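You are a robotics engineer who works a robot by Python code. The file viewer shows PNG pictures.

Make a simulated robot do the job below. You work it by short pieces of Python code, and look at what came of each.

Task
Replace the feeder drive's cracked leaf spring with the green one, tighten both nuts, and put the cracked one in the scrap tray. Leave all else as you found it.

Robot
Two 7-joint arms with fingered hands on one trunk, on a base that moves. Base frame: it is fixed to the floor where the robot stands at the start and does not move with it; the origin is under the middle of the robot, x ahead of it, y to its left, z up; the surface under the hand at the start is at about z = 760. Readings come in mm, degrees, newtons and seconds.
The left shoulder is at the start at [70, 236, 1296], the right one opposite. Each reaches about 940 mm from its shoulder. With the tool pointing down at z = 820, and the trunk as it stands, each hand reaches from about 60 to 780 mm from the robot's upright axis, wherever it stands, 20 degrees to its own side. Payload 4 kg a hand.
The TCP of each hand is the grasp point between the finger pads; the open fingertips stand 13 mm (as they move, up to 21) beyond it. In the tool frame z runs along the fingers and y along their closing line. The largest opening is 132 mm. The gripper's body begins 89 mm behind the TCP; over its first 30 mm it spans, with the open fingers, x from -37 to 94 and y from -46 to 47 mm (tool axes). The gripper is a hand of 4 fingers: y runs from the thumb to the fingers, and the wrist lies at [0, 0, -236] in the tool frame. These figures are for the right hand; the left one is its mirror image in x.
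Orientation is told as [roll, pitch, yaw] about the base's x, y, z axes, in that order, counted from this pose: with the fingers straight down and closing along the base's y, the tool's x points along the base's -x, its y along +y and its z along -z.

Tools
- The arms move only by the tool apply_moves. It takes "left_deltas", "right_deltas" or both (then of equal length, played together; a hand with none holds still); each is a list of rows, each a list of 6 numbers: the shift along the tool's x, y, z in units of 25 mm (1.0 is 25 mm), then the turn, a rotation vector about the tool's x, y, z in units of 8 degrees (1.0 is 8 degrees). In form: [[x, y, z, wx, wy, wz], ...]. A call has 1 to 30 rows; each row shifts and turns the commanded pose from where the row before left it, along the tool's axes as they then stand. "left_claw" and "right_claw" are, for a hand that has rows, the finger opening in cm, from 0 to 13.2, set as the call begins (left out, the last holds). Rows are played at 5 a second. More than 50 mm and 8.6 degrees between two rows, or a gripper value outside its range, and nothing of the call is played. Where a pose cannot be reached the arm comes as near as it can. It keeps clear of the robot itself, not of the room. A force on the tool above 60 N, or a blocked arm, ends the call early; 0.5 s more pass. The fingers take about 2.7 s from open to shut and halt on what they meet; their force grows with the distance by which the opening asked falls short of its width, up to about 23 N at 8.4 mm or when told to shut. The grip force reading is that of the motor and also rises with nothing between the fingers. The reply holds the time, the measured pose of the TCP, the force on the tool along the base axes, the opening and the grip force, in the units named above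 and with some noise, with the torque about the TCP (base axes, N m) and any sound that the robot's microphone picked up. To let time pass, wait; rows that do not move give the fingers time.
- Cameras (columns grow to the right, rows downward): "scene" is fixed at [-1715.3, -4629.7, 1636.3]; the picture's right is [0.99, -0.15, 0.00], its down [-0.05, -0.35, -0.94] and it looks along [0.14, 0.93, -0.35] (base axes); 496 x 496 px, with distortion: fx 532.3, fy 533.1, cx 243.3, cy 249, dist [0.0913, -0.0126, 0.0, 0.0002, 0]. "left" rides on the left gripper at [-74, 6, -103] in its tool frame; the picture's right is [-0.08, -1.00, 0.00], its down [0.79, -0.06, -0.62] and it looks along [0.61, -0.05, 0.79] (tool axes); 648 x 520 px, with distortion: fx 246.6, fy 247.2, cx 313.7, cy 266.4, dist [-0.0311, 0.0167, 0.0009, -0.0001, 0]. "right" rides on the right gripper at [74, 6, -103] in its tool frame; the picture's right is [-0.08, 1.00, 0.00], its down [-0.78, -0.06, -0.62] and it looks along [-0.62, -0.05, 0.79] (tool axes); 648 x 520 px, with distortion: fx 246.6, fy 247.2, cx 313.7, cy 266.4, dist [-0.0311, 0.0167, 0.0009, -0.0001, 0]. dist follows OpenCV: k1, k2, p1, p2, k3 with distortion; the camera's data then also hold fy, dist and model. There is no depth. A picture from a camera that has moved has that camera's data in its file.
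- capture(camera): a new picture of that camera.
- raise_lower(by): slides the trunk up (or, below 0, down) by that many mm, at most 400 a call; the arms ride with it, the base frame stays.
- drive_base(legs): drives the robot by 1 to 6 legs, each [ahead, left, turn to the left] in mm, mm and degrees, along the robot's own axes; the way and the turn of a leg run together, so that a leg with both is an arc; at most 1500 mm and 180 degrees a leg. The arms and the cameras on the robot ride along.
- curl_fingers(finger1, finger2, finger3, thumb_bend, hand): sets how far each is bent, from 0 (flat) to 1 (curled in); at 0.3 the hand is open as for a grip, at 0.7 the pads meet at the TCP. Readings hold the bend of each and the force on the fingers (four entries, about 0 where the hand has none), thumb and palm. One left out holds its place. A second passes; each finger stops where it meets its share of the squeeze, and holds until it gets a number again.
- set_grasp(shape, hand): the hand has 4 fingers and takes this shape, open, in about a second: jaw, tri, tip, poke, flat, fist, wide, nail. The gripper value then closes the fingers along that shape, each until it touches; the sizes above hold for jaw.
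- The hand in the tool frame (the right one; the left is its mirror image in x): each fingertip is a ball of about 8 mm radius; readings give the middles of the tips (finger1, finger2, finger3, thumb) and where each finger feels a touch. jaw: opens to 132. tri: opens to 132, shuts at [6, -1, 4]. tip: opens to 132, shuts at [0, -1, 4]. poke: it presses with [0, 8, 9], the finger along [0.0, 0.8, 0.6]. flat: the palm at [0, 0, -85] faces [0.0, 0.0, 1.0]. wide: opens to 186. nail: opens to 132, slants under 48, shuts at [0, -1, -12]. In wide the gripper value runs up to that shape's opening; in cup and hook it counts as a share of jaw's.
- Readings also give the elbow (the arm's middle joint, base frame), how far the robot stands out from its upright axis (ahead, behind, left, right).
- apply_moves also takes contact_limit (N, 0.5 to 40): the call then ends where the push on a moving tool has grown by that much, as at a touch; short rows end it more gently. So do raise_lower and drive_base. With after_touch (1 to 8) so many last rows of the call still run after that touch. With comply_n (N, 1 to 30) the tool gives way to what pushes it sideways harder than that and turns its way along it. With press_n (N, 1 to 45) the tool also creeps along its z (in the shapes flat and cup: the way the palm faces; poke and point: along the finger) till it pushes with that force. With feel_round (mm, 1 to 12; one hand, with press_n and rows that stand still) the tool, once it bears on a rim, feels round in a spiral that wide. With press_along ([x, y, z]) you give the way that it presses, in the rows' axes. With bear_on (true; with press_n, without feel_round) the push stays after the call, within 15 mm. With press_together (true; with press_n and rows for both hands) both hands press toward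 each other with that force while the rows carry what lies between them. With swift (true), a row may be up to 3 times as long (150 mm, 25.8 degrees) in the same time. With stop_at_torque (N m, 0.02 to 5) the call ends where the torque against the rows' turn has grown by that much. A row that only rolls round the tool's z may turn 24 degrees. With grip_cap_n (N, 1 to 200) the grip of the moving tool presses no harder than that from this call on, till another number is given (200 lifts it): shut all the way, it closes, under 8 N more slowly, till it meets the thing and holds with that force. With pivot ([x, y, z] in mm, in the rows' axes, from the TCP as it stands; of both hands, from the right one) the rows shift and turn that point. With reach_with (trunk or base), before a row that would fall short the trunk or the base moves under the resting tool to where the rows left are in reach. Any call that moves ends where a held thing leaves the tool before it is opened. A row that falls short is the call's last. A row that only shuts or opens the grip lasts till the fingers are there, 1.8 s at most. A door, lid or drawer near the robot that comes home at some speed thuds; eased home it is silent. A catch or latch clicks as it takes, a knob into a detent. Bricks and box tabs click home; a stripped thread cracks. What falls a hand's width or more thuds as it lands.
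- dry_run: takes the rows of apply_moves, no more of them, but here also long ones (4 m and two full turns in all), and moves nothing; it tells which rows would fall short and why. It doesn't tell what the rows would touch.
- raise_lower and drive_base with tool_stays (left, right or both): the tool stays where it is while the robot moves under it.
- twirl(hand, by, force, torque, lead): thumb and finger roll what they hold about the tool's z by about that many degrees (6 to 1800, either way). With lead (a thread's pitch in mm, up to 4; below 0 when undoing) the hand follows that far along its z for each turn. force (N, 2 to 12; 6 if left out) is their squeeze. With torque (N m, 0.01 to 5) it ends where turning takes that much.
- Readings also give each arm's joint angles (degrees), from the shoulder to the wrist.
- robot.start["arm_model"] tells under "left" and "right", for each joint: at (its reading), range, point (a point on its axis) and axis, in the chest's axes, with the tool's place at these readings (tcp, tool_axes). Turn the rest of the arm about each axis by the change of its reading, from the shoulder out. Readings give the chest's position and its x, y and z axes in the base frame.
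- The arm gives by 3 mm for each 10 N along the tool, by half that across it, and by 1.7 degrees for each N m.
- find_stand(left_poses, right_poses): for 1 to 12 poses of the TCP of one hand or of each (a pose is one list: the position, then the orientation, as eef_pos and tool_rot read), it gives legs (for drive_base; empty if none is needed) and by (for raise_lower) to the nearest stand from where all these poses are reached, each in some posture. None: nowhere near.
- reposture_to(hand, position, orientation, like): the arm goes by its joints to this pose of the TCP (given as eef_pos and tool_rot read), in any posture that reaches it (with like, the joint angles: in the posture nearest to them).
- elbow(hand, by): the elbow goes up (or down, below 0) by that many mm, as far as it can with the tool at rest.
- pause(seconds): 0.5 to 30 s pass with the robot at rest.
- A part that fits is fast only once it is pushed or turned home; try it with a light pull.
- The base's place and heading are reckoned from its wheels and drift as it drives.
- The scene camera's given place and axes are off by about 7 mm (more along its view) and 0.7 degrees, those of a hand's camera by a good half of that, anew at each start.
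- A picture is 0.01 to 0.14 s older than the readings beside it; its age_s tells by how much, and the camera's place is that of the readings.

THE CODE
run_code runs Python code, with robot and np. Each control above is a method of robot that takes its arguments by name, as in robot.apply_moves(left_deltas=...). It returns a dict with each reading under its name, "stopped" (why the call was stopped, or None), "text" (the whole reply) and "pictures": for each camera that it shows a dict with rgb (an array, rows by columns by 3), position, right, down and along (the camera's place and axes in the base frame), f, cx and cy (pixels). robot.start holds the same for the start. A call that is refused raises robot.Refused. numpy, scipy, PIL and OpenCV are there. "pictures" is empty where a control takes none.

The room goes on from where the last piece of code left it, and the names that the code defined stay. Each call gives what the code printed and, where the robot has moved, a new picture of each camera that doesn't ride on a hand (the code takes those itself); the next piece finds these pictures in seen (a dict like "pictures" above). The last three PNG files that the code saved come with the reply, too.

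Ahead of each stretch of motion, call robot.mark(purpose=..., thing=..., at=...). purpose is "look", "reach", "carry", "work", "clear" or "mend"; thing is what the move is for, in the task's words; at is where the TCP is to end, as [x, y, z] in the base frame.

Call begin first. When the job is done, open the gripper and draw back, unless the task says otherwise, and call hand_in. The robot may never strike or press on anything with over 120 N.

Request:
begin()

```text
The code runs in /workdir/runs/start0.
time_s: 0.0
left_eef_pos: [318.3, 428.1, 1094.2]
left_tool_rot: [-0.1, 0.0, -0.1]
left_contact_force: [-0.4, 0.0, -0.5]
left_moment: [0.01, 0.03, 0.0]
left_finger_gap: 131.7
left_grip_force: 0.1
left_shape: jaw
left_bend: [0.3, 0.3, 0.3, 0.3]
left_finger forces: [0.0, 0.1, 0.0, 0.0, 0.1, 0.0]
left_fingertips: [[-23.6, 74.0, 5.1], [0.5, 73.9, 4.8], [23.8, 73.9, 5.0], [0.3, -75.6, 3.7]]
left_joint angles: [11.7, 131.4, -15.1, 137.0, -58.3, 26.3, -135.4]
left_elbow: [53.1, 503.2, 1521.1]
right_eef_pos: [404.6, 70.1, 1142.7]
right_tool_rot: [-0.1, 0.2, 0.0]
right_contact_force: [-0.1, 0.3, 0.3]
right_moment: [0.0, 0.01, -0.01]
right_finger_gap: 131.6
right_grip_force: 0.1
right_shape: jaw
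right_bend: [0.3, 0.3, 0.3, 0.3]
right_finger forces: [0.1, 0.1, 0.0, 0.0, 0.1, 0.0]
right_fingertips: [[22.9, 73.8, 4.6], [0.0, 73.7, 4.8], [-23.2, 73.4, 5.6], [-0.3, -74.5, 3.4]]
right_joint angles: [131.0, 1.9, -104.2, 105.1, -65.9, 36.1, 105.8]
right_elbow: [338.5, -215.0, 1518.3]
trunk travel left (down, up): [-775.0, 165.0]
robot x, y, heading: [1.1, 1.6, -0.2]
stands out: [456.0, 288.0, 588.0, 298.0]
chest position: [2.1, 2.0, 1294.9]
chest axes: [[1.0, 0.0, -0.0024], [0.0, 1.0, -0.0018], [0.0024, 0.0018, 1.0]]
at 0 s; pictures: scene
```

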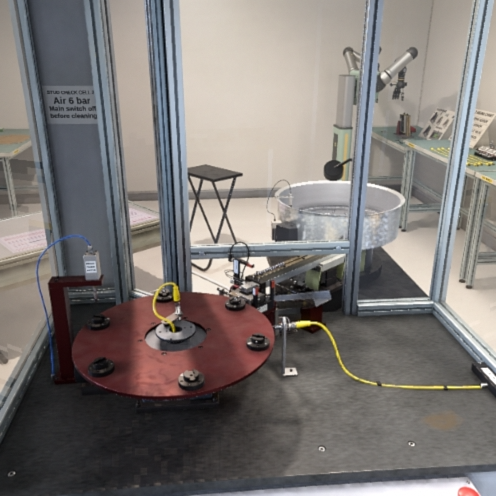

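```python
from PIL import Image
import cv2
print(robot.start.keys())
print(robot.start['arm_model'])
def save(p,name,scale=1):
    im=Image.fromarray(p['rgb'])
    if scale!=1: im=im.resize((int(im.width*scale),int(im.height*scale)),Image.LANCZOS)
    im.save(name)
for c in ['left','right']:
    r=robot.capture(camera=c)
    p=r['pictures'][c]
    print({k:v for k,v in p.items() if k!='rgb'})
    save(p,c+'.png',2)
p=robot.start['pictures']['scene']
print({k:v for k,v in p.items() if k!='rgb'})
Image.fromarray(p['rgb']).crop((296,20,496,270)).resize((1000,1250),Image.LANCZOS).save('sc.png')
```

```text
dict_keys(['stopped', 'text', 'time_s', 'left_eef_pos', 'left_tool_rot', 'left_contact_force', 'left_moment', 'left_finger_gap', 'left_grip_force', 'left_shape', 'left_bend', 'left_finger forces', 'left_fingertips', 'left_joint angles', 'left_elbow', 'right_eef_pos', 'right_tool_rot', 'right_contact_force', 'right_moment', 'right_finger_gap', 'right_grip_force', 'right_shape', 'right_bend', 'right_finger forces', 'right_fingertips', 'right_joint angles', 'right_elbow', 'trunk travel left (down, up)', 'robot x, y, heading', 'stands out', 'chest position', 'chest axes', 'pictures', 'arm_model'])
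{'left': {'at': [11.69, 131.38, -15.1, 136.96, -58.29, 26.34, -135.39], 'range': [[-66.0, 170.0], [-23.0, 147.0], [-147.0, 147.0], [2.0, 144.0], [-84.0, 84.0], [-115.0, 115.0], [-172.0, 172.0]], 'point': [[66.9, 159.9, 0.7], [66.9, 233.1, 0.9], [52.8, 311.2, 68.4], [50.8, 498.8, 226.3], [286.6, 398.3, 108.9], [311.3, 423.3, 38.7], [311.5, 423.4, -16.3]], 'axis': [[0.0, -1.0, -0.0018], [0.9788, -0.0004, 0.205], [0.1355, -0.7492, -0.6484], [-0.1065, 0.6396, -0.7613], [-0.6274, -0.6372, -0.4476], [-0.7122, 0.702, -0.0011], [-0.0039, -0.0024, 1.0]], 'slides': [False, False, False, False, False, False, False], 'tcp': [312.2, 423.8, -197.6], 'tool_axes': [[-1.0, -0.0004, -0.0039], [-0.0004, 1.0, 0.0024], [0.0039, 0.0024, -1.0]]}, 'right': {'at': [130.97, 1.85, -104.21, 105.07, -65.94, 36.07, 105.83], 'range': [[-66.0, 170.0], [-23.0, 147.0], [-147.0, 147.0], [2.0, 144.0], [-84.0, 84.0], [-115.0, 115.0], [-172.0, 172.0]], 'point': [[66.9, -164.6, 0.1], [66.9, -237.9, 0.0], [145.4, -241.4, 68.5], [334.3, -219.1, 223.1], [353.9, 52.4, 149.9], [398.6, 65.1, 86.6], [398.8, 65.3, 31.6]], 'axis': [[0.0, -1.0, -0.0018], [0.6574, 0.0014, -0.7535], [0.7531, -0.0336, 0.657], [-0.6313, 0.2441, 0.7361], [0.7753, 0.2196, 0.5921], [-0.273, 0.962, 0.0008], [0.0038, 0.0019, -1.0]], 'slides': [False, False, False, False, False, False, False], 'tcp': [399.5, 65.6, -149.7], 'tool_axes': [[-1.0, -0.0002, -0.0038], [-0.0003, 1.0, 0.0019], [0.0038, 0.0019, -1.0]]}}
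{'position': array([ 390.9,  433.5, 1198.3]), 'right': array([ 0.0779, -0.997 ,  0.0012]), 'down': array([-0.7844, -0.0606,  0.6172]), 'along': array([-0.6153, -0.049 , -0.7867]), 'f': 246.6, 'cx': 313.7, 'cy': 266.4, 'fy': 247.2, 'dist': array([-0.0311,  0.0167,  0.0009, -0.0001,  0.    ]), 'model': 'radial', 'age_s': 0.024}
{'position': array([ 332.9,   75.8, 1246.7]), 'right': array([ 0.0779,  0.9969, -0.0017]), 'down': array([ 0.7863, -0.0605,  0.615 ]), 'along': array([ 0.613 , -0.0492, -0.7885]), 'f': 246.6, 'cx': 313.7, 'cy': 266.4, 'fy': 247.2, 'dist': array([-0.0311,  0.0167,  0.0009, -0.0001,  0.    ]), 'model': 'radial', 'age_s': 0.028}
{'position': array([-1715.3, -4629.7,  1636.3]), 'right': array([ 0.9889, -0.1483,  0.    ]), 'down': array([-0.052 , -0.3467, -0.9365]), 'along': array([ 0.1389,  0.9262, -0.3506]), 'f': 532.3, 'cx': 243.3, 'cy': 249.0, 'fy': 533.1, 'dist': array([ 0.0913, -0.0126,  0.    ,  0.0002,  0.    ]), 'model': 'radial', 'age_s': 0.057}
at 0 s; pictures: left.png, right.png, sc.png
```

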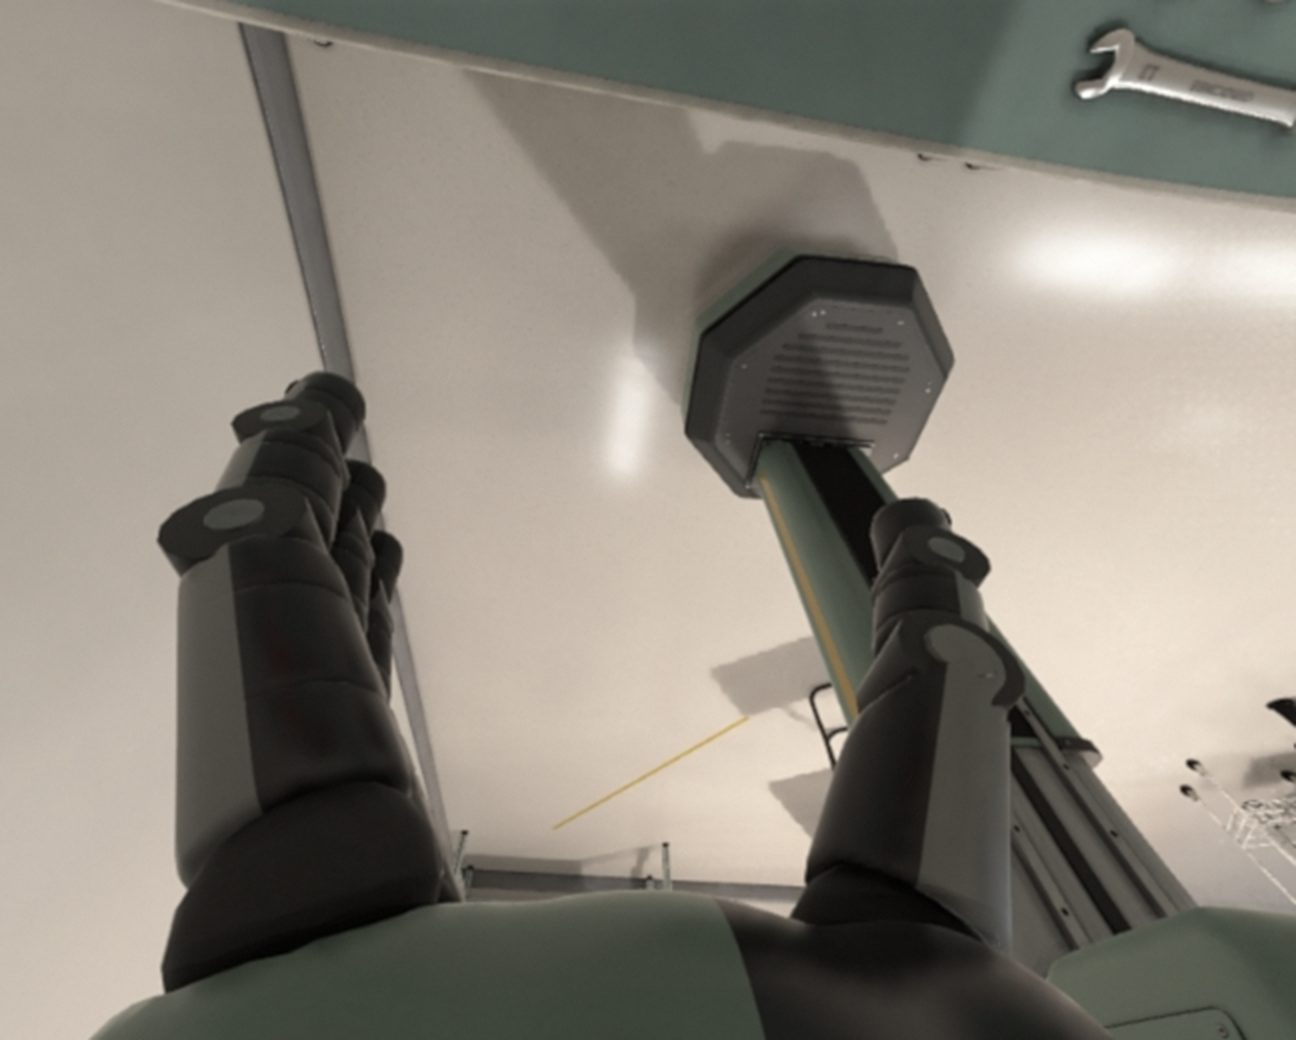

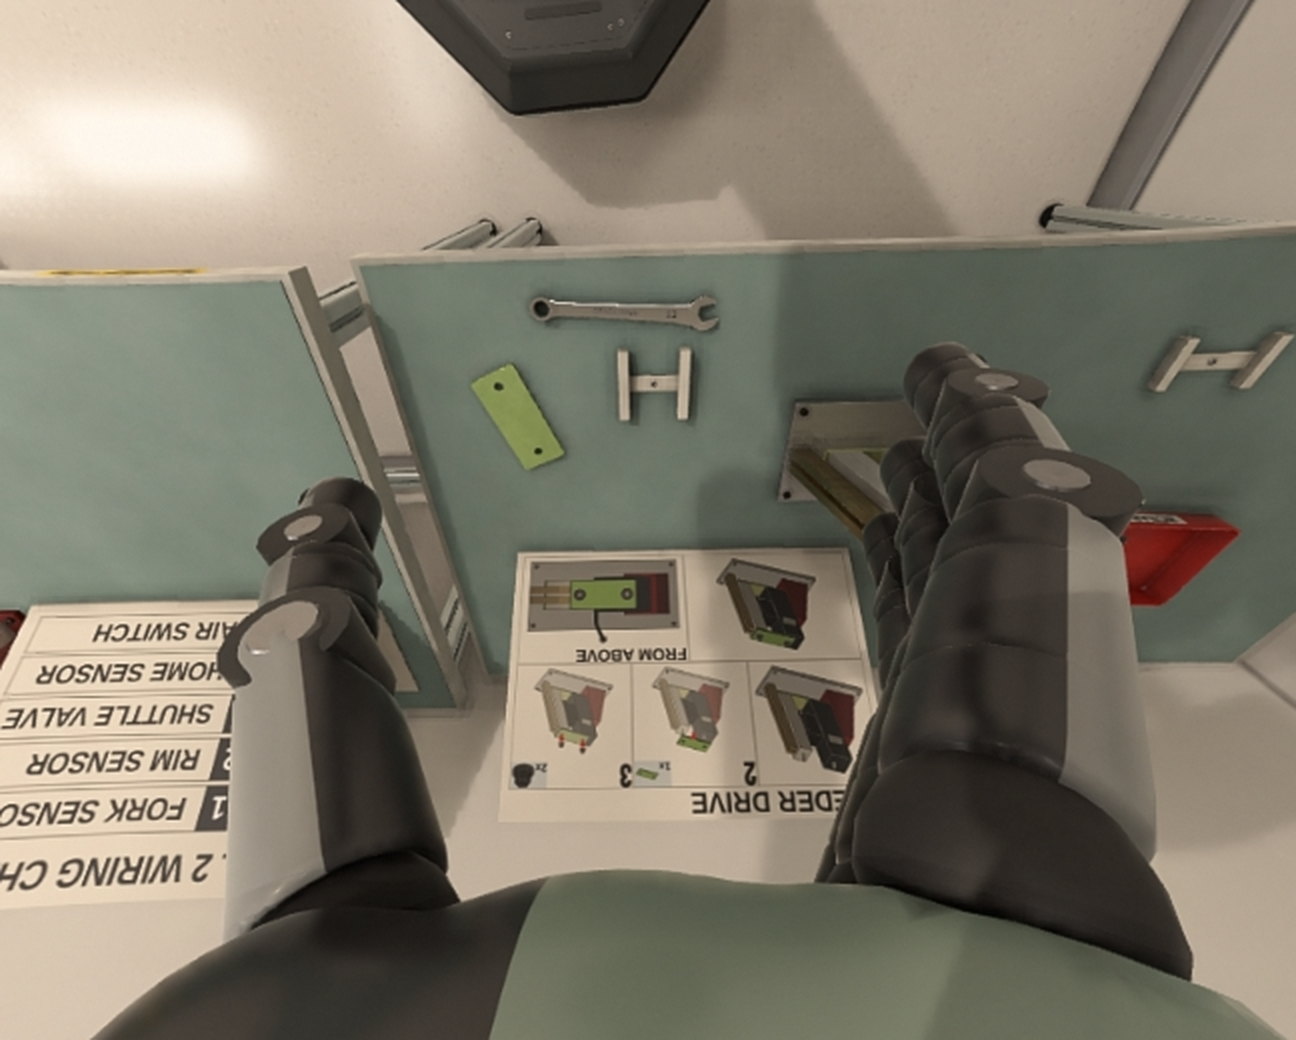

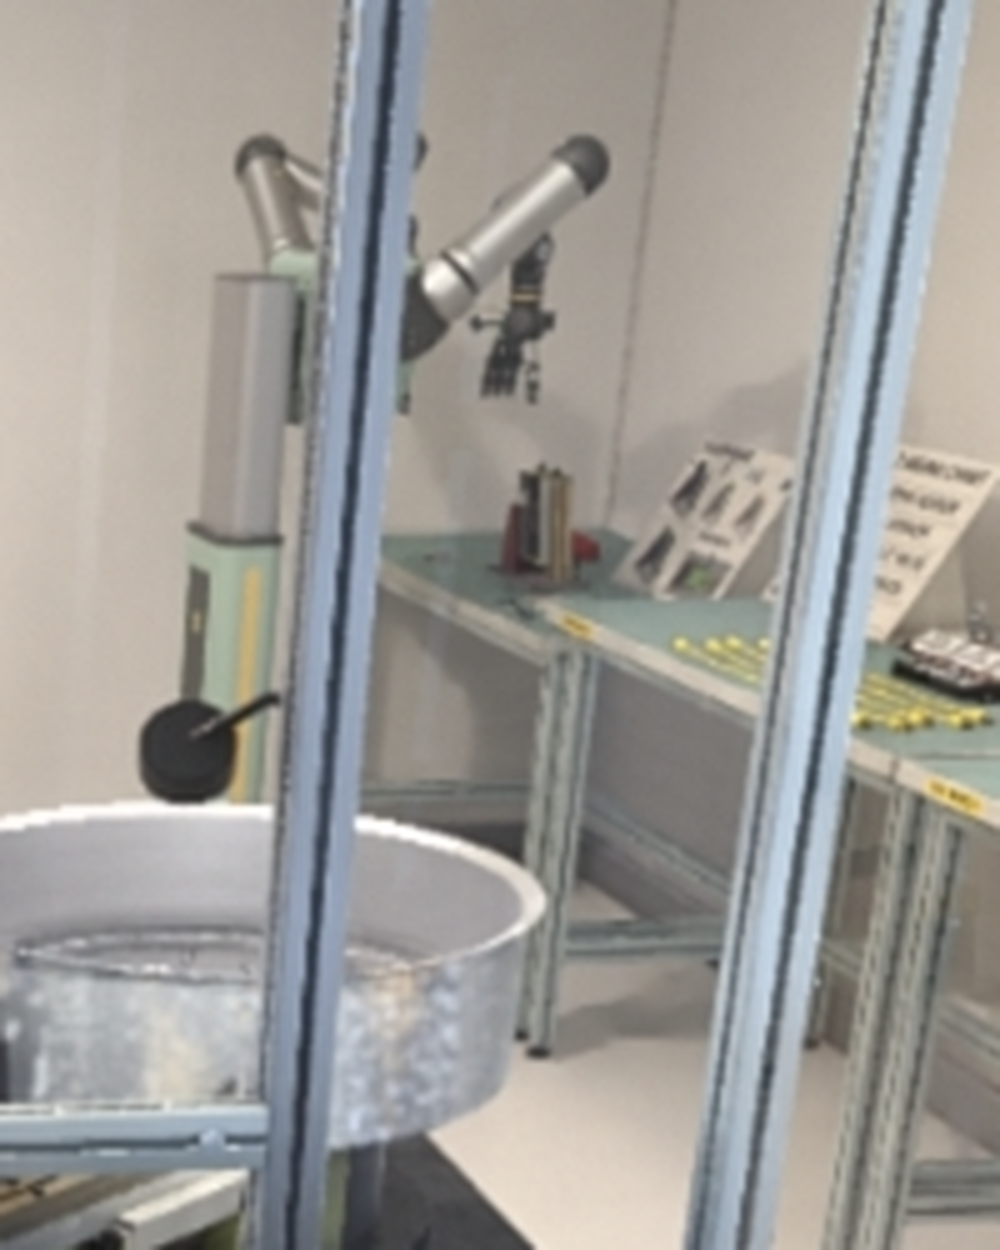

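```python
from scipy.spatial.transform import Rotation as Rot
R0=np.diag([-1.,1,-1])
def rpy2R(rpy): return Rot.from_euler('xyz',rpy,degrees=True).as_matrix()@R0
def R2rpy(R): return Rot.from_matrix(R@R0.T).as_euler('xyz',degrees=True)
def KD(p):
    return np.array([[p['f'],0,p['cx']],[0,p.get('fy',p['f']),p['cy']],[0,0,1.]]),np.array(p.get('dist',np.zeros(5)),float)
def camR(p): return np.array([p['right'],p['down'],p['along']],float)
def ray(p,u,v):
    K,D=KD(p)
    n=cv2.undistortPointsIter(np.array([[[u,v]]],float),K,D,None,None,(3,100,1e-9))[0,0]
    d=camR(p).T@np.array([n[0],n[1],1]); return d/np.linalg.norm(d)
def onz(p,u,v,z):
    d=ray(p,u,v); o=np.array(p['position'],float); return o+d*(z-o[2])/d[2]
def proj(p,X):
    K,D=KD(p); X=np.atleast_2d(np.array(X,float))
    c=(X-np.array(p['position']))@camR(p).T
    return cv2.projectPoints(c,np.zeros(3),np.zeros(3),K,D)[0][:,0]
def tri(obs):
    A=np.zeros((3,3));b=np.zeros(3)
    for p,u,v in obs:
        d=ray(p,u,v);M=np.eye(3)-np.outer(d,d);A+=M;b+=M@np.array(p['position'])
    X=np.linalg.solve(A,b)
    return X,[np.round(proj(p,X)[0]-[u,v],1) for p,u,v in obs]
def cap(c,n=1):
    ps=[robot.capture(camera=c)['pictures'][c] for i in range(n)]
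    p=dict(ps[-1]); p['rgb']=np.mean([q['rgb'].astype(float) for q in ps],0).round().astype(np.uint8)
    for k in ['position','right','down','along']: p[k]=np.mean([q[k] for q in ps],0)
    return p
def crop(p,box,name,s=6,rot=False,gain=1.0,gamma=1.0):
    a=p['rgb']
    if gamma!=1 or gain!=1: a=(np.clip(gain*(a/255.)**gamma,0,1)*255).astype(np.uint8)
    im=Image.fromarray(a).crop(box); im=im.resize((im.width*s,im.height*s),Image.BICUBIC)
    if rot: im=im.rotate(180)
    im.save(name)
def ortho(p,z,x0,x1,y0,y1,name,s=2,grid=50,gamma=1.0):
    # top view: up = +x, left=+y
    xs=np.arange(x1,x0,-1/s); ys=np.arange(y1,y0,-1/s)
    X,Y=np.meshgrid(xs,ys,indexing='ij')
    P=np.stack([X.ravel(),Y.ravel(),np.full(X.size,z)],1)
    uv=proj(p,P).reshape(len(xs),len(ys),2).astype(np.float32)
    im=cv2.remap(p['rgb'],uv[...,0],uv[...,1],cv2.INTER_CUBIC)
    if gamma!=1: im=(255*(im/255.)**gamma).astype(np.uint8)
    im=np.ascontiguousarray(im)
    if grid:
        ov=im.copy()
        for x in np.arange(np.ceil(x0/grid)*grid,x1,grid):
            r=int(round((x1-x)*s)); cv2.line(ov,(0,r),(im.shape[1],r),(255,255,0),1)
        for y in np.arange(np.ceil(y0/grid)*grid,y1,grid):
            c=int(round((y1-y)*s)); cv2.line(ov,(c,0),(c,im.shape[0]),(255,255,0),1)
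        im=cv2.addWeighted(im,0.75,ov,0.25,0)
        for x in np.arange(np.ceil(x0/grid)*grid,x1,grid):
            r=int(round((x1-x)*s)); cv2.putText(im,str(int(x)),(2,r-2),0,0.45,(255,255,0),1)
        for y in np.arange(np.ceil(y0/grid)*grid,y1,grid):
            c=int(round((y1-y)*s)); cv2.putText(im,str(int(y)),(c+2,12),0,0.45,(255,255,0),1)
    if name: Image.fromarray(im).save(name)
    return im
pR0=cap('right',6); pL0=cap('left',6); pS0=cap('scene',8)
crop(pR0,(240,265,450,420),'a.png',7,True)
ortho(pR0,760,200,800,-300,600,'b.png',1.5)
ortho(pL0,760,200,800,-300,600,'c.png',1.5)
```

```text
at 0 s; pictures: a.png, b.png, c.png
```

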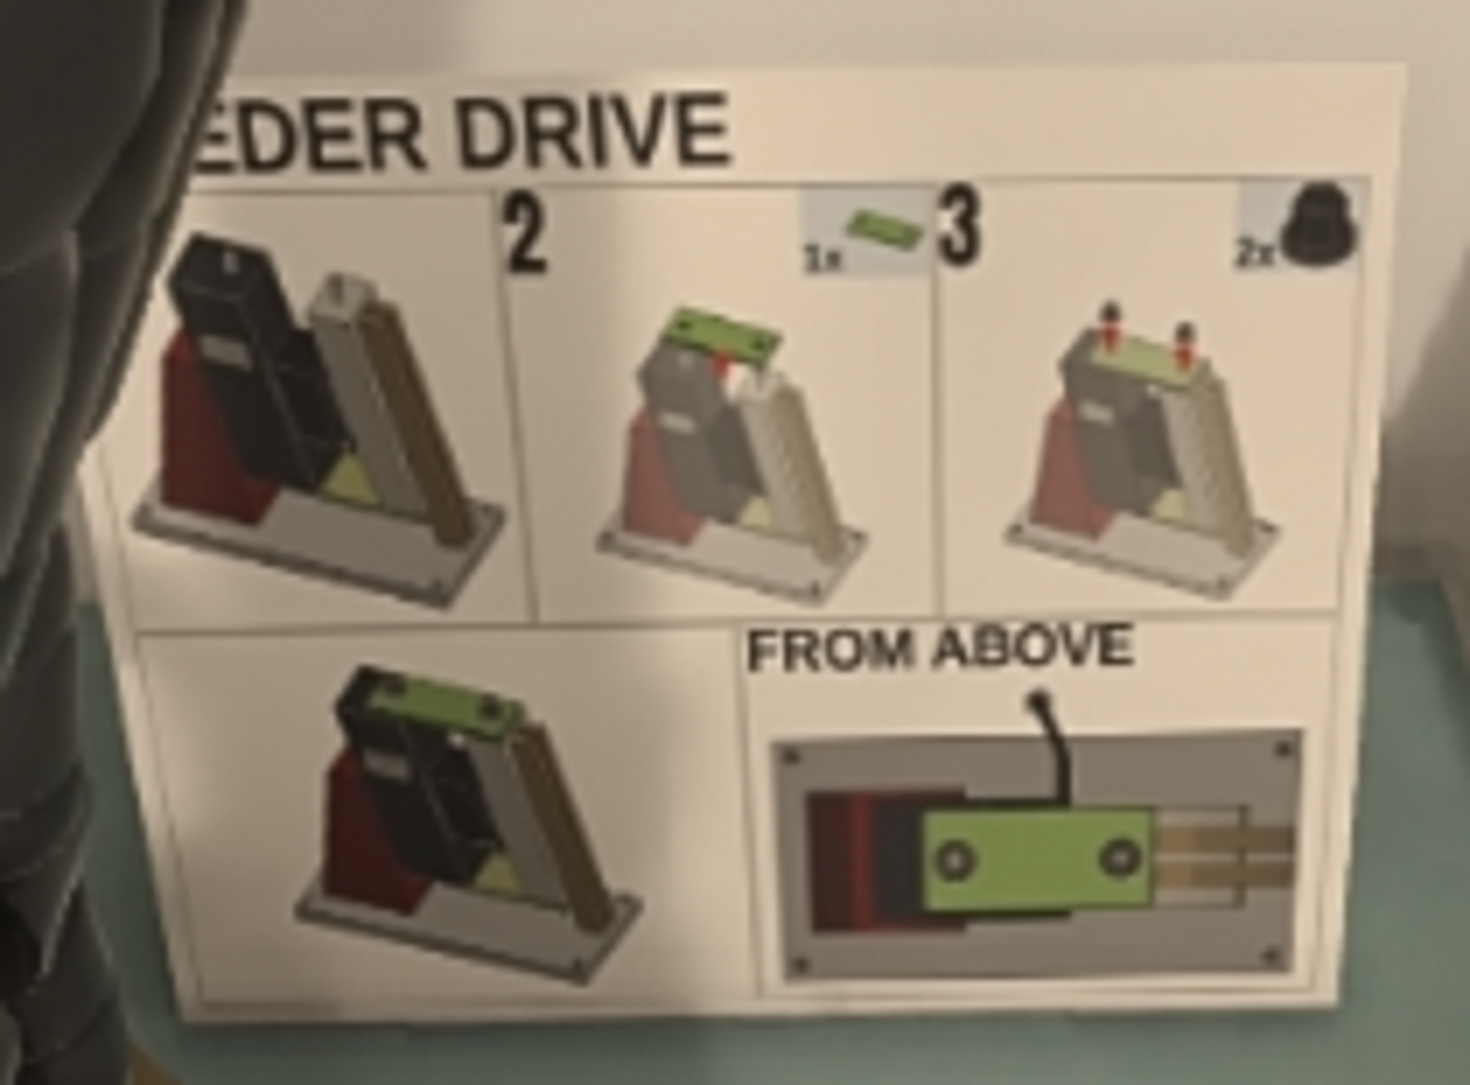

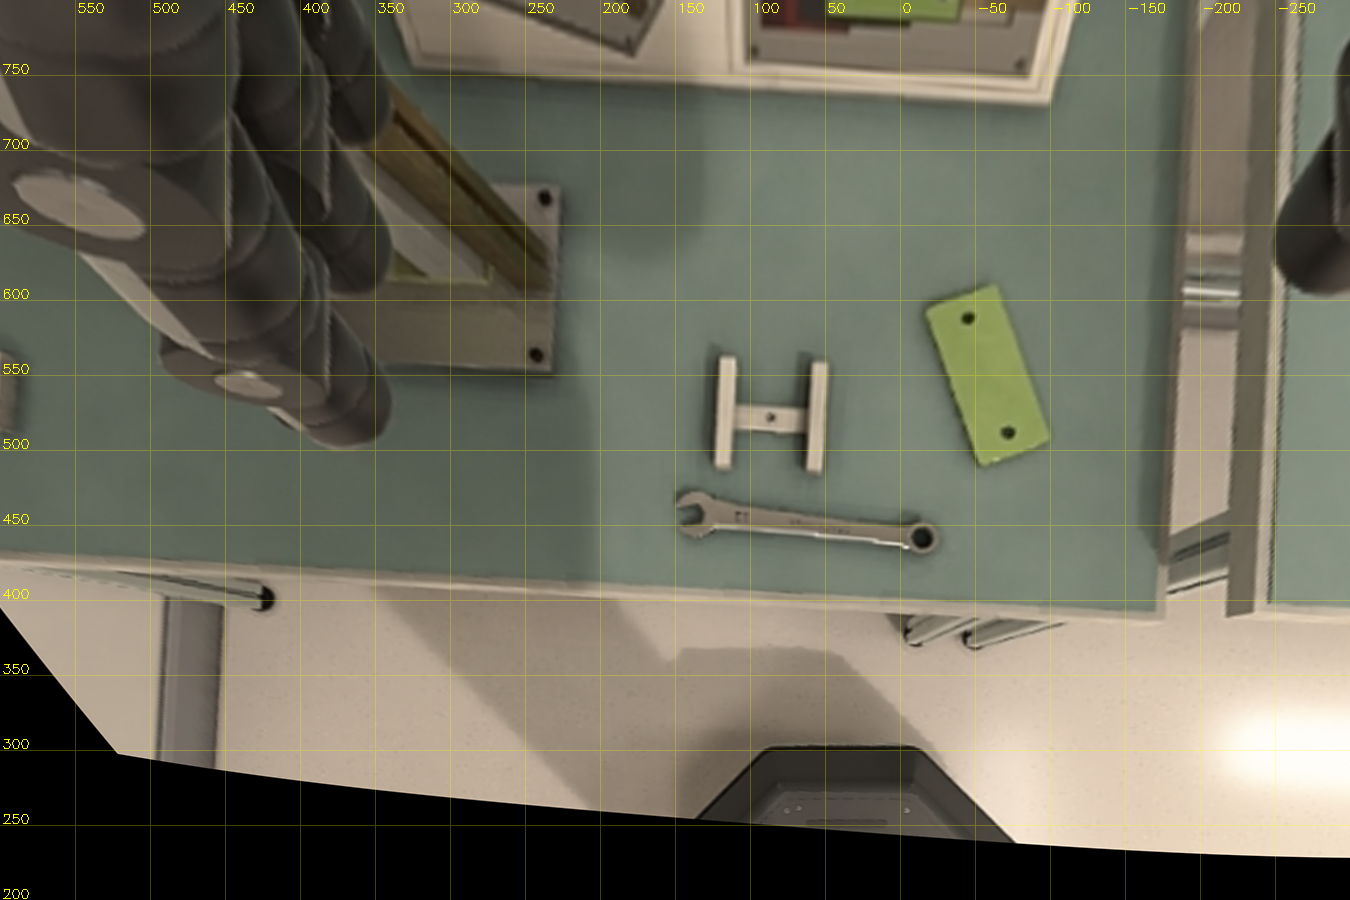

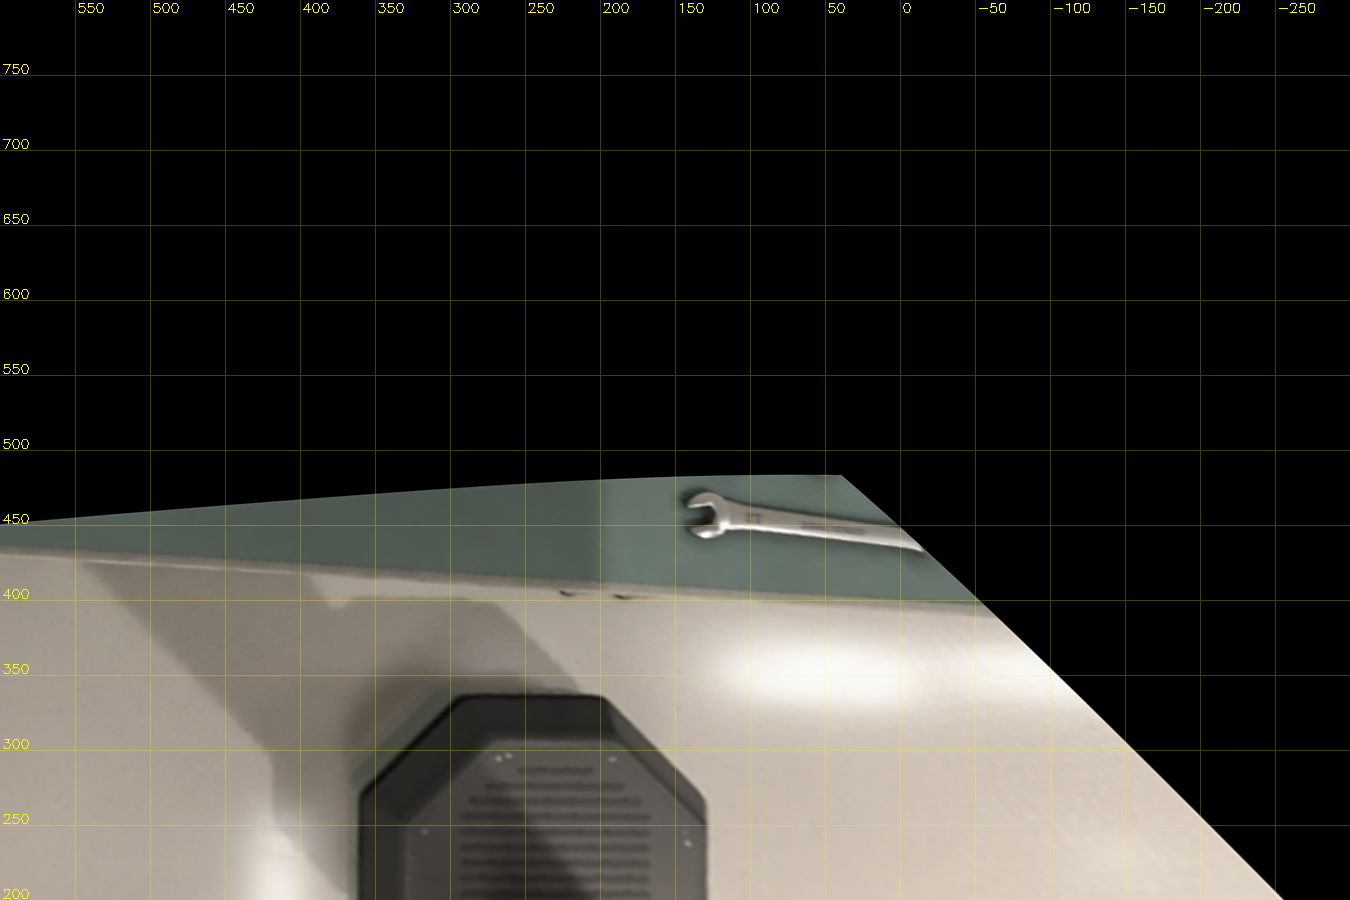

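```python
crop(pS0,(380,90,440,150),'a.png',18)
for X in [(615,350,760),(615,350,1000),(552,230,760),(675,230,760),(404.6,70,1142.7)]:
    print(X,proj(pS0,X))
ortho(pR0,760,350,900,200,950,'b.png',1.5)
crop(pR0,(220,130,460,280),'c.png',6,True)
```

```text
(615, 350, 760) [[404.13215895 143.37292222]]
(615, 350, 1000) [[407.09043014 117.88967733]]
(552, 230, 760) [[403.18117598 145.64877676]]
(675, 230, 760) [[415.60416044 145.19230462]]
(404.6, 70, 1142.7) [[399.99989488 105.76566013]]
at 0 s; pictures: a.png, b.png, c.png
```

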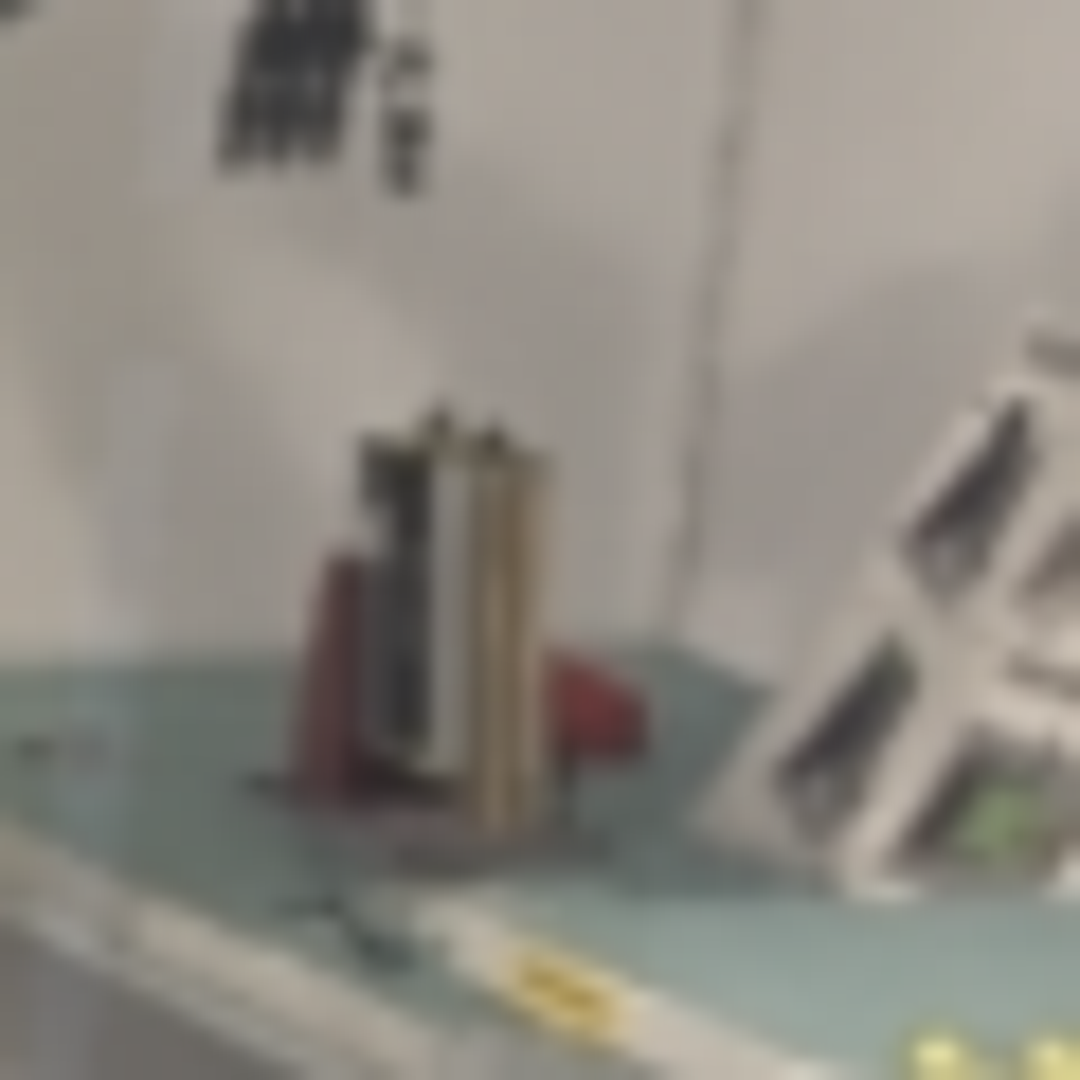

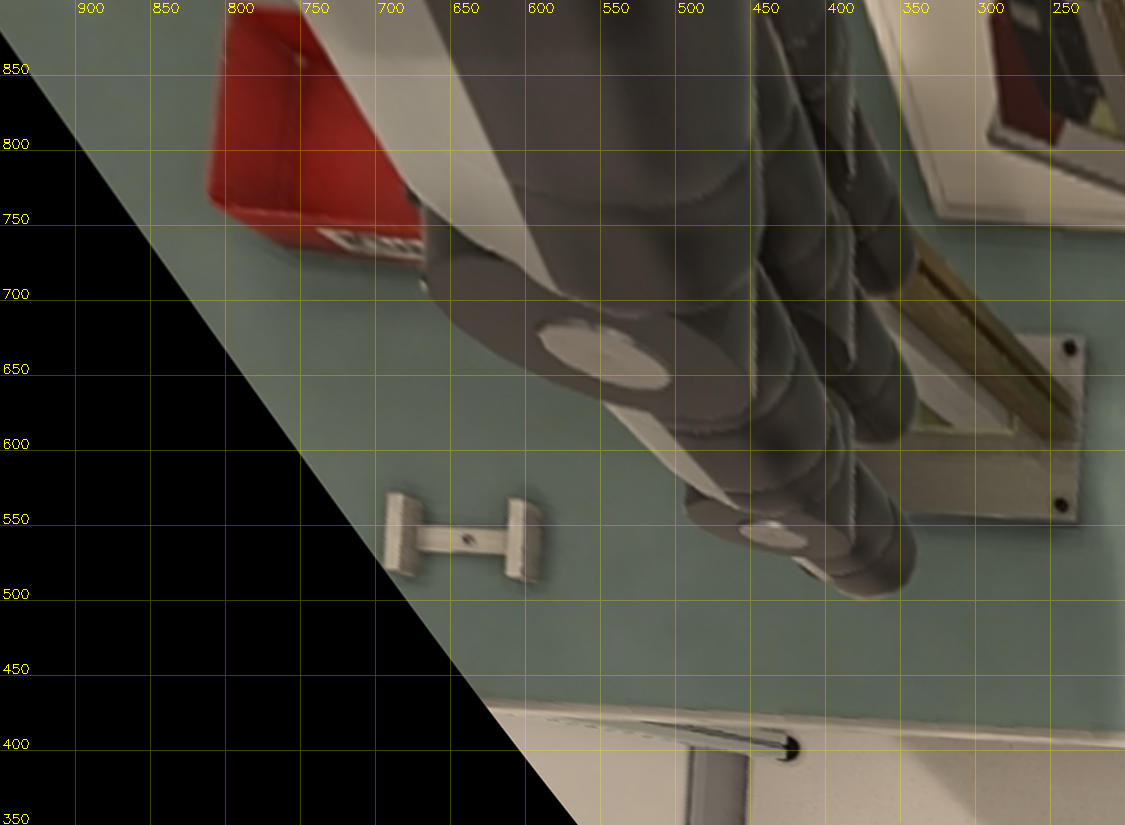

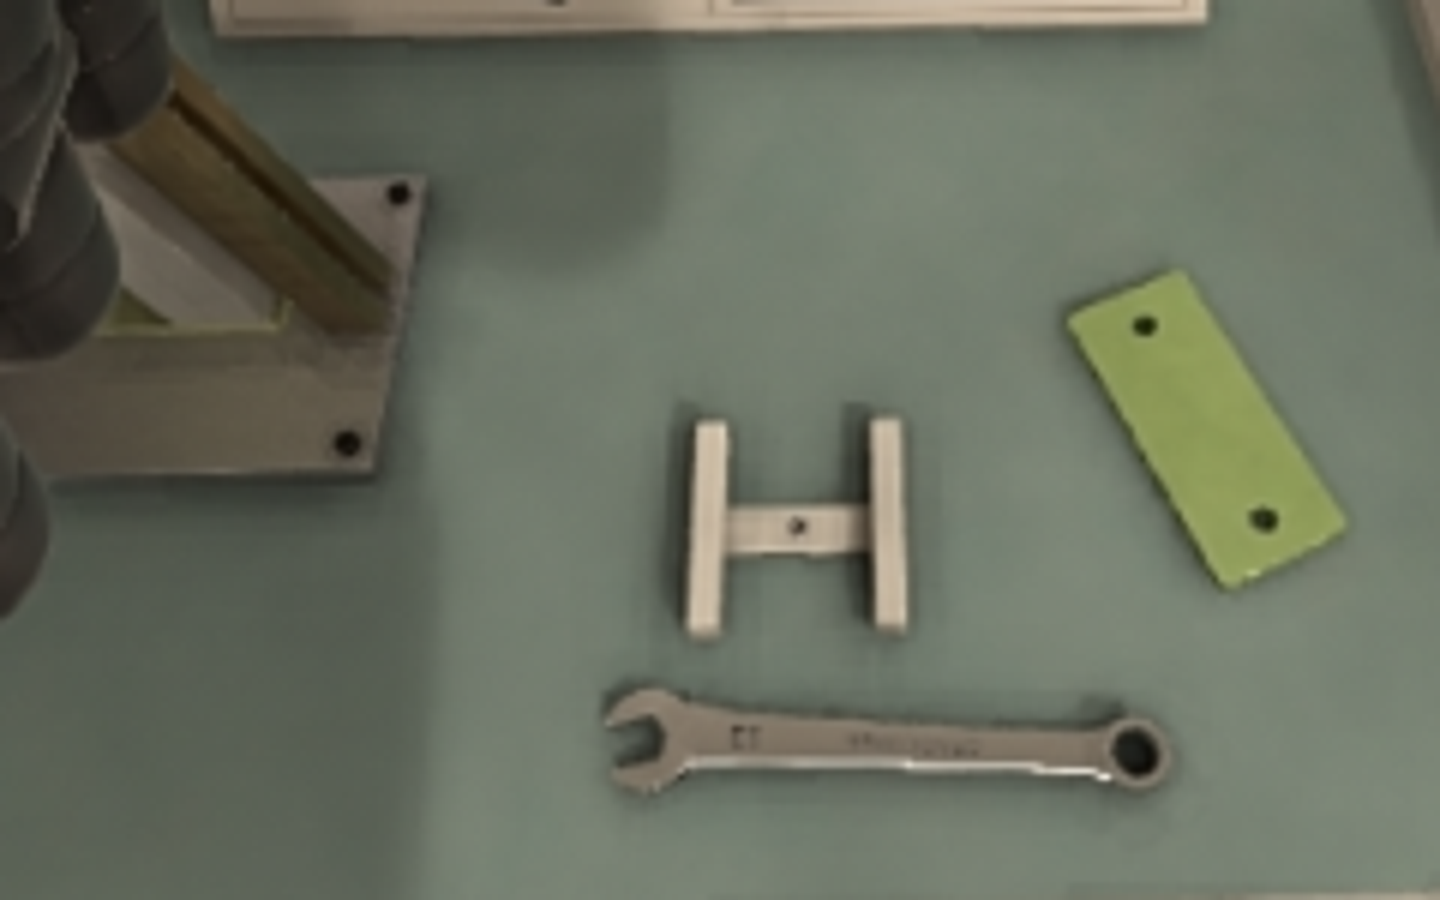

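```python
for uv in [(275/2,40/2),(325/2,300/2),(420/2,740/2)]:
    print('skirting',onz(pL0,*uv,0))
for uv in [(1047/2,215/2),(485/2,228/2),(530/2,226/2)]:
    print('legs',onz(pR0,*uv,0))
for uv in [(1100/2,200/2),(1190/2,10/2)]:
    print('skirt R',onz(pR0,*uv,0))
print('base front',onz(pR0,575/2,108/2,100),onz(pR0,575/2,108/2,0))
print('table corner',onz(pR0,1240/2,662/2,760),onz(pR0,355/2,258/2,760))
# kinematic model
AM=robot.start['arm_model']
def fk(hand,q):
    m=AM[hand]; T=np.eye(4); pts=[]
    for i in range(7):
        a=np.array(m['axis'][i]);a=a/np.linalg.norm(a);p=np.array(m['point'][i])
        pts.append(T[:3,:3]@p+T[:3,3])
        R=Rot.from_rotvec(a*np.radians(q[i]-m['at'][i])).as_matrix()
        Ti=np.eye(4);Ti[:3,:3]=R;Ti[:3,3]=p-R@p;T=T@Ti
    return T[:3,:3]@np.array(m['tcp'])+T[:3,3],T[:3,:3]@np.array(m['tool_axes']).T,np.array(pts)
print(fk('left',AM['left']['at'])[:2])
print(robot.find_stand(left_poses=[[619,400,980,0,0,90],[550,-57,775,0,0,20],[770,690,830,0,0,90]],right_poses=[[450,62,775,0,0,90],[540,330,990,0,0,45]]))
```

```text
skirting [ 492.34536432 1055.25670001    0.        ]
skirting [  71.12171039 1097.28902365    0.        ]
skirting [-1.83792813e+03  1.22554071e+03 -2.27373675e-13]
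legs [506.93738021 966.31476871   0.        ]
legs [ 438.43216936 -246.20086088    0.        ]
legs [ 442.80836324 -147.44342856    0.        ]
skirt R [ 489.28757765 1064.11956586    0.        ]
skirt R [ 229.28970326 1062.22630038    0.        ]
base front [261.71570263 -14.05213868 100.        ] [255.50795018 -21.88785322   0.        ]
table corner [1040.69181188  988.39307338  760.        ] [ 386.83136414 -170.15788441  760.        ]
(array([ 312.2,  423.8, -197.6]), array([[-1.0e+00, -4.0e-04,  3.9e-03],
       [-4.0e-04,  1.0e+00,  2.4e-03],
       [-3.9e-03,  2.4e-03, -1.0e+00]]))
{'stopped': None, 'text': 'legs: None\nby: None', 'legs': None, 'by': None, 'pictures': {}}
at 0 s; pictures: scene
```

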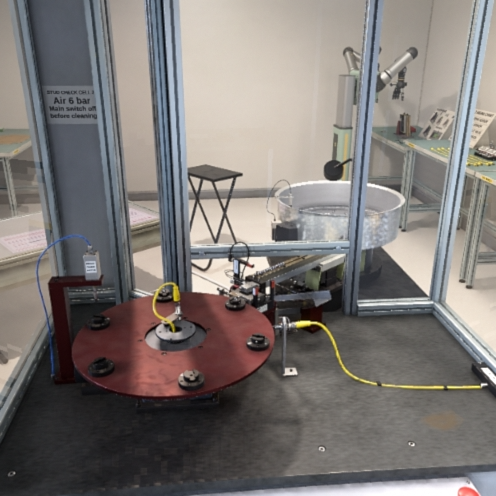

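```python
from scipy.optimize import least_squares
def ik(hand,pos,R,base=(0,0,0),q0=None,tries=6,seed=0):
    m=AM[hand]; lo=np.array(m['range'])[:,0]; hi=np.array(m['range'])[:,1]
    chest=np.array([base[0],base[1],1295+base[2]])
    tgt=np.array(pos)-chest-np.array([4,3,0])
    rng=np.random.default_rng(seed); best=None
    mid=(lo+hi)/2; half=(hi-lo)/2
    for t in range(tries):
        qs=np.array(q0 if q0 is not None else m['at'],float)
        if t>0: qs=qs+rng.normal(0,40,7); qs[6]=rng.uniform(-170,170)
        qs=np.clip(qs,lo+1,hi-1)
        def f(q):
            p,Rr,_=fk(hand,q)
            return np.r_[p-tgt,200*Rot.from_matrix(Rr@R.T).as_rotvec(),0.5*((q-mid)/half)**5]
        s=least_squares(f,qs,bounds=(lo,hi),max_nfev=60)
        e=np.linalg.norm(s.fun[:6])
        if best is None or e<best[0]-0.2: best=(e,s.x)
        if e<0.5: break
    return round(best[0],1),np.round(best[1])
tests=[('right',[450,62,770],93),('right',[560,330,985],225),('right',[560,250,985],225),('right',[620,300,985],268),('right',[520,400,985],180),
('left',[619,400,975],90),('left',[617,320,975],90),('left',[550,-57,770],110),('left',[550,-57,770],-70),('left',[770,690,830],90),('left',[500,450,770],90)]
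for base in [(120,200,0),(150,200,-100),(180,200,-100)]:
    print(base)
    for h,p,y in tests: print('  ',h,p,y,ik(h,p,rpy2R([0,0,y]),base,tries=3))
```

```text
(120, 200, 0)
   right [450, 62, 770] 93 (np.float64(0.0), array([  74.,   32., -117.,  118.,  -64.,  -28.,  -10.]))
   right [560, 330, 985] 225 (np.float64(0.0), array([ 110.,  -12., -113.,   88.,  -64.,   21., -124.]))
   right [560, 250, 985] 225 (np.float64(0.0), array([ 113.,    0., -115.,  102.,  -61.,   17., -124.]))
   right [620, 300, 985] 268 (np.float64(0.0), array([ 119.,  -14., -129.,   85.,  -45.,   32., -167.]))
   right [520, 400, 985] 180 (np.float64(0.0), array([ 108.,  -22., -108.,   79.,  -68.,   21.,  -77.]))
   left [619, 400, 975] 90 (np.float64(0.0), array([-63., 147.,  50., 110., -60.,  13., -17.]))
   left [617, 320, 975] 90 (np.float64(0.0), array([ 108.,   26., -116.,  107.,  -68.,   11.,  -11.]))
   left [550, -57, 770] 110 (np.float64(32.4), array([ 44., -23., -63.,  46., -68., -58., -29.]))
   left [550, -57, 770] -70 (np.float64(31.2), array([ 23., -23., -49.,  61., -24., -85.,  98.]))
   left [770, 690, 830] 90 (np.float64(0.0), array([  59.,   28.,   -1.,   19.,  -59.,  -72., -147.]))
   left [500, 450, 770] 90 (np.float64(0.0), array([ 62.,  53., -97., 113., -68., -26., -34.]))
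(150, 200, -100)
   right [450, 62, 770] 93 (np.float64(0.0), array([  93.,   29., -122.,  137.,  -66.,  -19.,    9.]))
   right [560, 330, 985] 225 (np.float64(0.0), array([ 126.,  -10., -109.,   96.,  -61.,   33., -117.]))
   right [560, 250, 985] 225 (np.float64(0.0), array([ 128.,    2., -111.,  109.,  -59.,   29., -117.]))
   right [620, 300, 985] 268 (np.float64(0.0), array([ 133.,  -11., -125.,   92.,  -44.,   41., -161.]))
   right [520, 400, 985] 180 (np.float64(0.0), array([ 126.,  -21., -104.,   87.,  -63.,   34.,  -68.]))
   left [619, 400, 975] 90 (np.float64(0.0), array([-50., 143.,  54., 118., -67.,  23., -14.]))
   left [617, 320, 975] 90 (np.float64(8.6), array([-66., 147.,  77., 116., -79.,  18.,  -8.]))
   left [550, -57, 770] 110 (np.float64(27.0), array([ 71., -23., -89.,  61., -82., -20.,  11.]))
   left [550, -57, 770] -70 (np.float64(27.0), array([  71.,  -23.,  -89.,   61.,  -82.,  -19., -169.]))
   left [770, 690, 830] 90 (np.float64(0.0), array([  96.,   43., -118.,   51.,  -73.,   19.,  -80.]))
   left [500, 450, 770] 90 (np.float64(0.0), array([-65., 140.,  29., 132., -44., -12., -13.]))
(180, 200, -100)
   right [450, 62, 770] 93 (np.float64(0.0), array([  93.,   27., -123.,  141.,  -67.,  -22.,   16.]))
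   right [560, 330, 985] 225 (np.float64(0.0), array([ 127.,   -9., -107.,  101.,  -60.,   32., -112.]))
   right [560, 250, 985] 225 (np.float64(0.0), array([ 128.,    3., -109.,  114.,  -59.,   28., -112.]))
   right [620, 300, 985] 268 (np.float64(0.0), array([ 133.,   -9., -121.,   98.,  -46.,   38., -158.]))
   right [520, 400, 985] 180 (np.float64(0.0), array([ 127.,  -20., -102.,   92.,  -62.,   33.,  -63.]))
   left [619, 400, 975] 90 (np.float64(0.0), array([-47., 141.,  54., 125., -66.,  23., -10.]))
   left [617, 320, 975] 90 (np.float64(3.3), array([-66., 147.,  79., 121., -80.,  18.,  -3.]))
   left [550, -57, 770] 110 (np.float64(25.8), array([ 69., -23., -89.,  66., -83., -21.,  16.]))
   left [550, -57, 770] -70 (np.float64(25.8), array([  69.,  -23.,  -89.,   66.,  -83.,  -21., -164.]))
   left [770, 690, 830] 90 (np.float64(0.0), array([-64., 140.,  20.,  73., -43.,  33., -55.]))
   left [500, 450, 770] 90 (np.float64(0.0), array([  89.,   57., -117.,  136.,  -70.,  -20.,  -14.]))
at 0 s; pictures: none, as the robot has not moved
```

```python
def show(r,hands=('left','right')):
    print('t',r.get('time_s'),'stopped:',r.get('stopped'))
    for h in hands:
        if h+'_eef_pos' in r:
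            print(' ',h,r[h+'_eef_pos'],r[h+'_tool_rot'],'F',r[h+'_contact_force'],'M',r.get(h+'_moment'),'gap',r[h+'_finger_gap'],'grip',r[h+'_grip_force'])
    known=set(robot.start.keys())
    ex={k:v for k,v in r.items() if k not in known}
    if ex: print('  extra',ex)
robot.mark(purpose='reach',thing='wrench and feeder drive',at=[535,260,1143])
r=robot.drive_base(legs=[[130,190,0]])
print(r['text'])
last=r
pR1=cap('right',6); save(pR1,'a.png',2)
```

```text
time_s: 2.3
left_eef_pos: [443.7, 616.5, 1094.7]
left_tool_rot: [-0.1, 0.0, 0.2]
left_contact_force: [0.2, 0.3, 0.0]
left_moment: [0.02, -0.01, -0.03]
left_finger_gap: 131.7
left_grip_force: 0.1
left_shape: jaw
left_bend: [0.3, 0.3, 0.3, 0.3]
left_finger forces: [0.1, 0.0, 0.0, 0.0, 0.0, 0.0]
left_fingertips: [[-23.6, 74.0, 5.1], [0.5, 73.9, 4.8], [23.8, 73.9, 5.0], [0.3, -75.6, 3.7]]
left_joint angles: [11.7, 131.4, -15.1, 136.9, -58.3, 26.4, -135.4]
left_elbow: [179.1, 687.1, 1518.4]
right_eef_pos: [531.8, 258.4, 1143.3]
right_tool_rot: [-0.2, 0.1, 0.2]
right_contact_force: [-0.3, 0.2, 0.3]
right_moment: [0.01, -0.01, 0.0]
right_finger_gap: 131.6
right_grip_force: 0.0
right_shape: jaw
right_bend: [0.3, 0.3, 0.3, 0.3]
right_finger forces: [0.1, 0.0, 0.0, 0.1, 0.0, 0.1]
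right_fingertips: [[22.9, 73.8, 4.6], [0.0, 73.7, 4.8], [-23.2, 73.4, 5.6], [-0.3, -74.5, 3.4]]
right_joint angles: [131.0, 1.9, -104.2, 105.1, -66.0, 36.1, 105.8]
right_elbow: [467.6, -26.5, 1518.5]
trunk travel left (down, up): [-775.0, 165.0]
robot x, y, heading: [126.3, 189.2, 0.2]
stands out: [456.0, 288.0, 589.0, 297.0]
chest position: [130.3, 189.1, 1295.0]
chest axes: [[1.0, 0.0033, -0.0028], [-0.0033, 1.0, -0.0026], [0.0028, 0.0026, 1.0]]
at 2 s; pictures: scene, a.png
```

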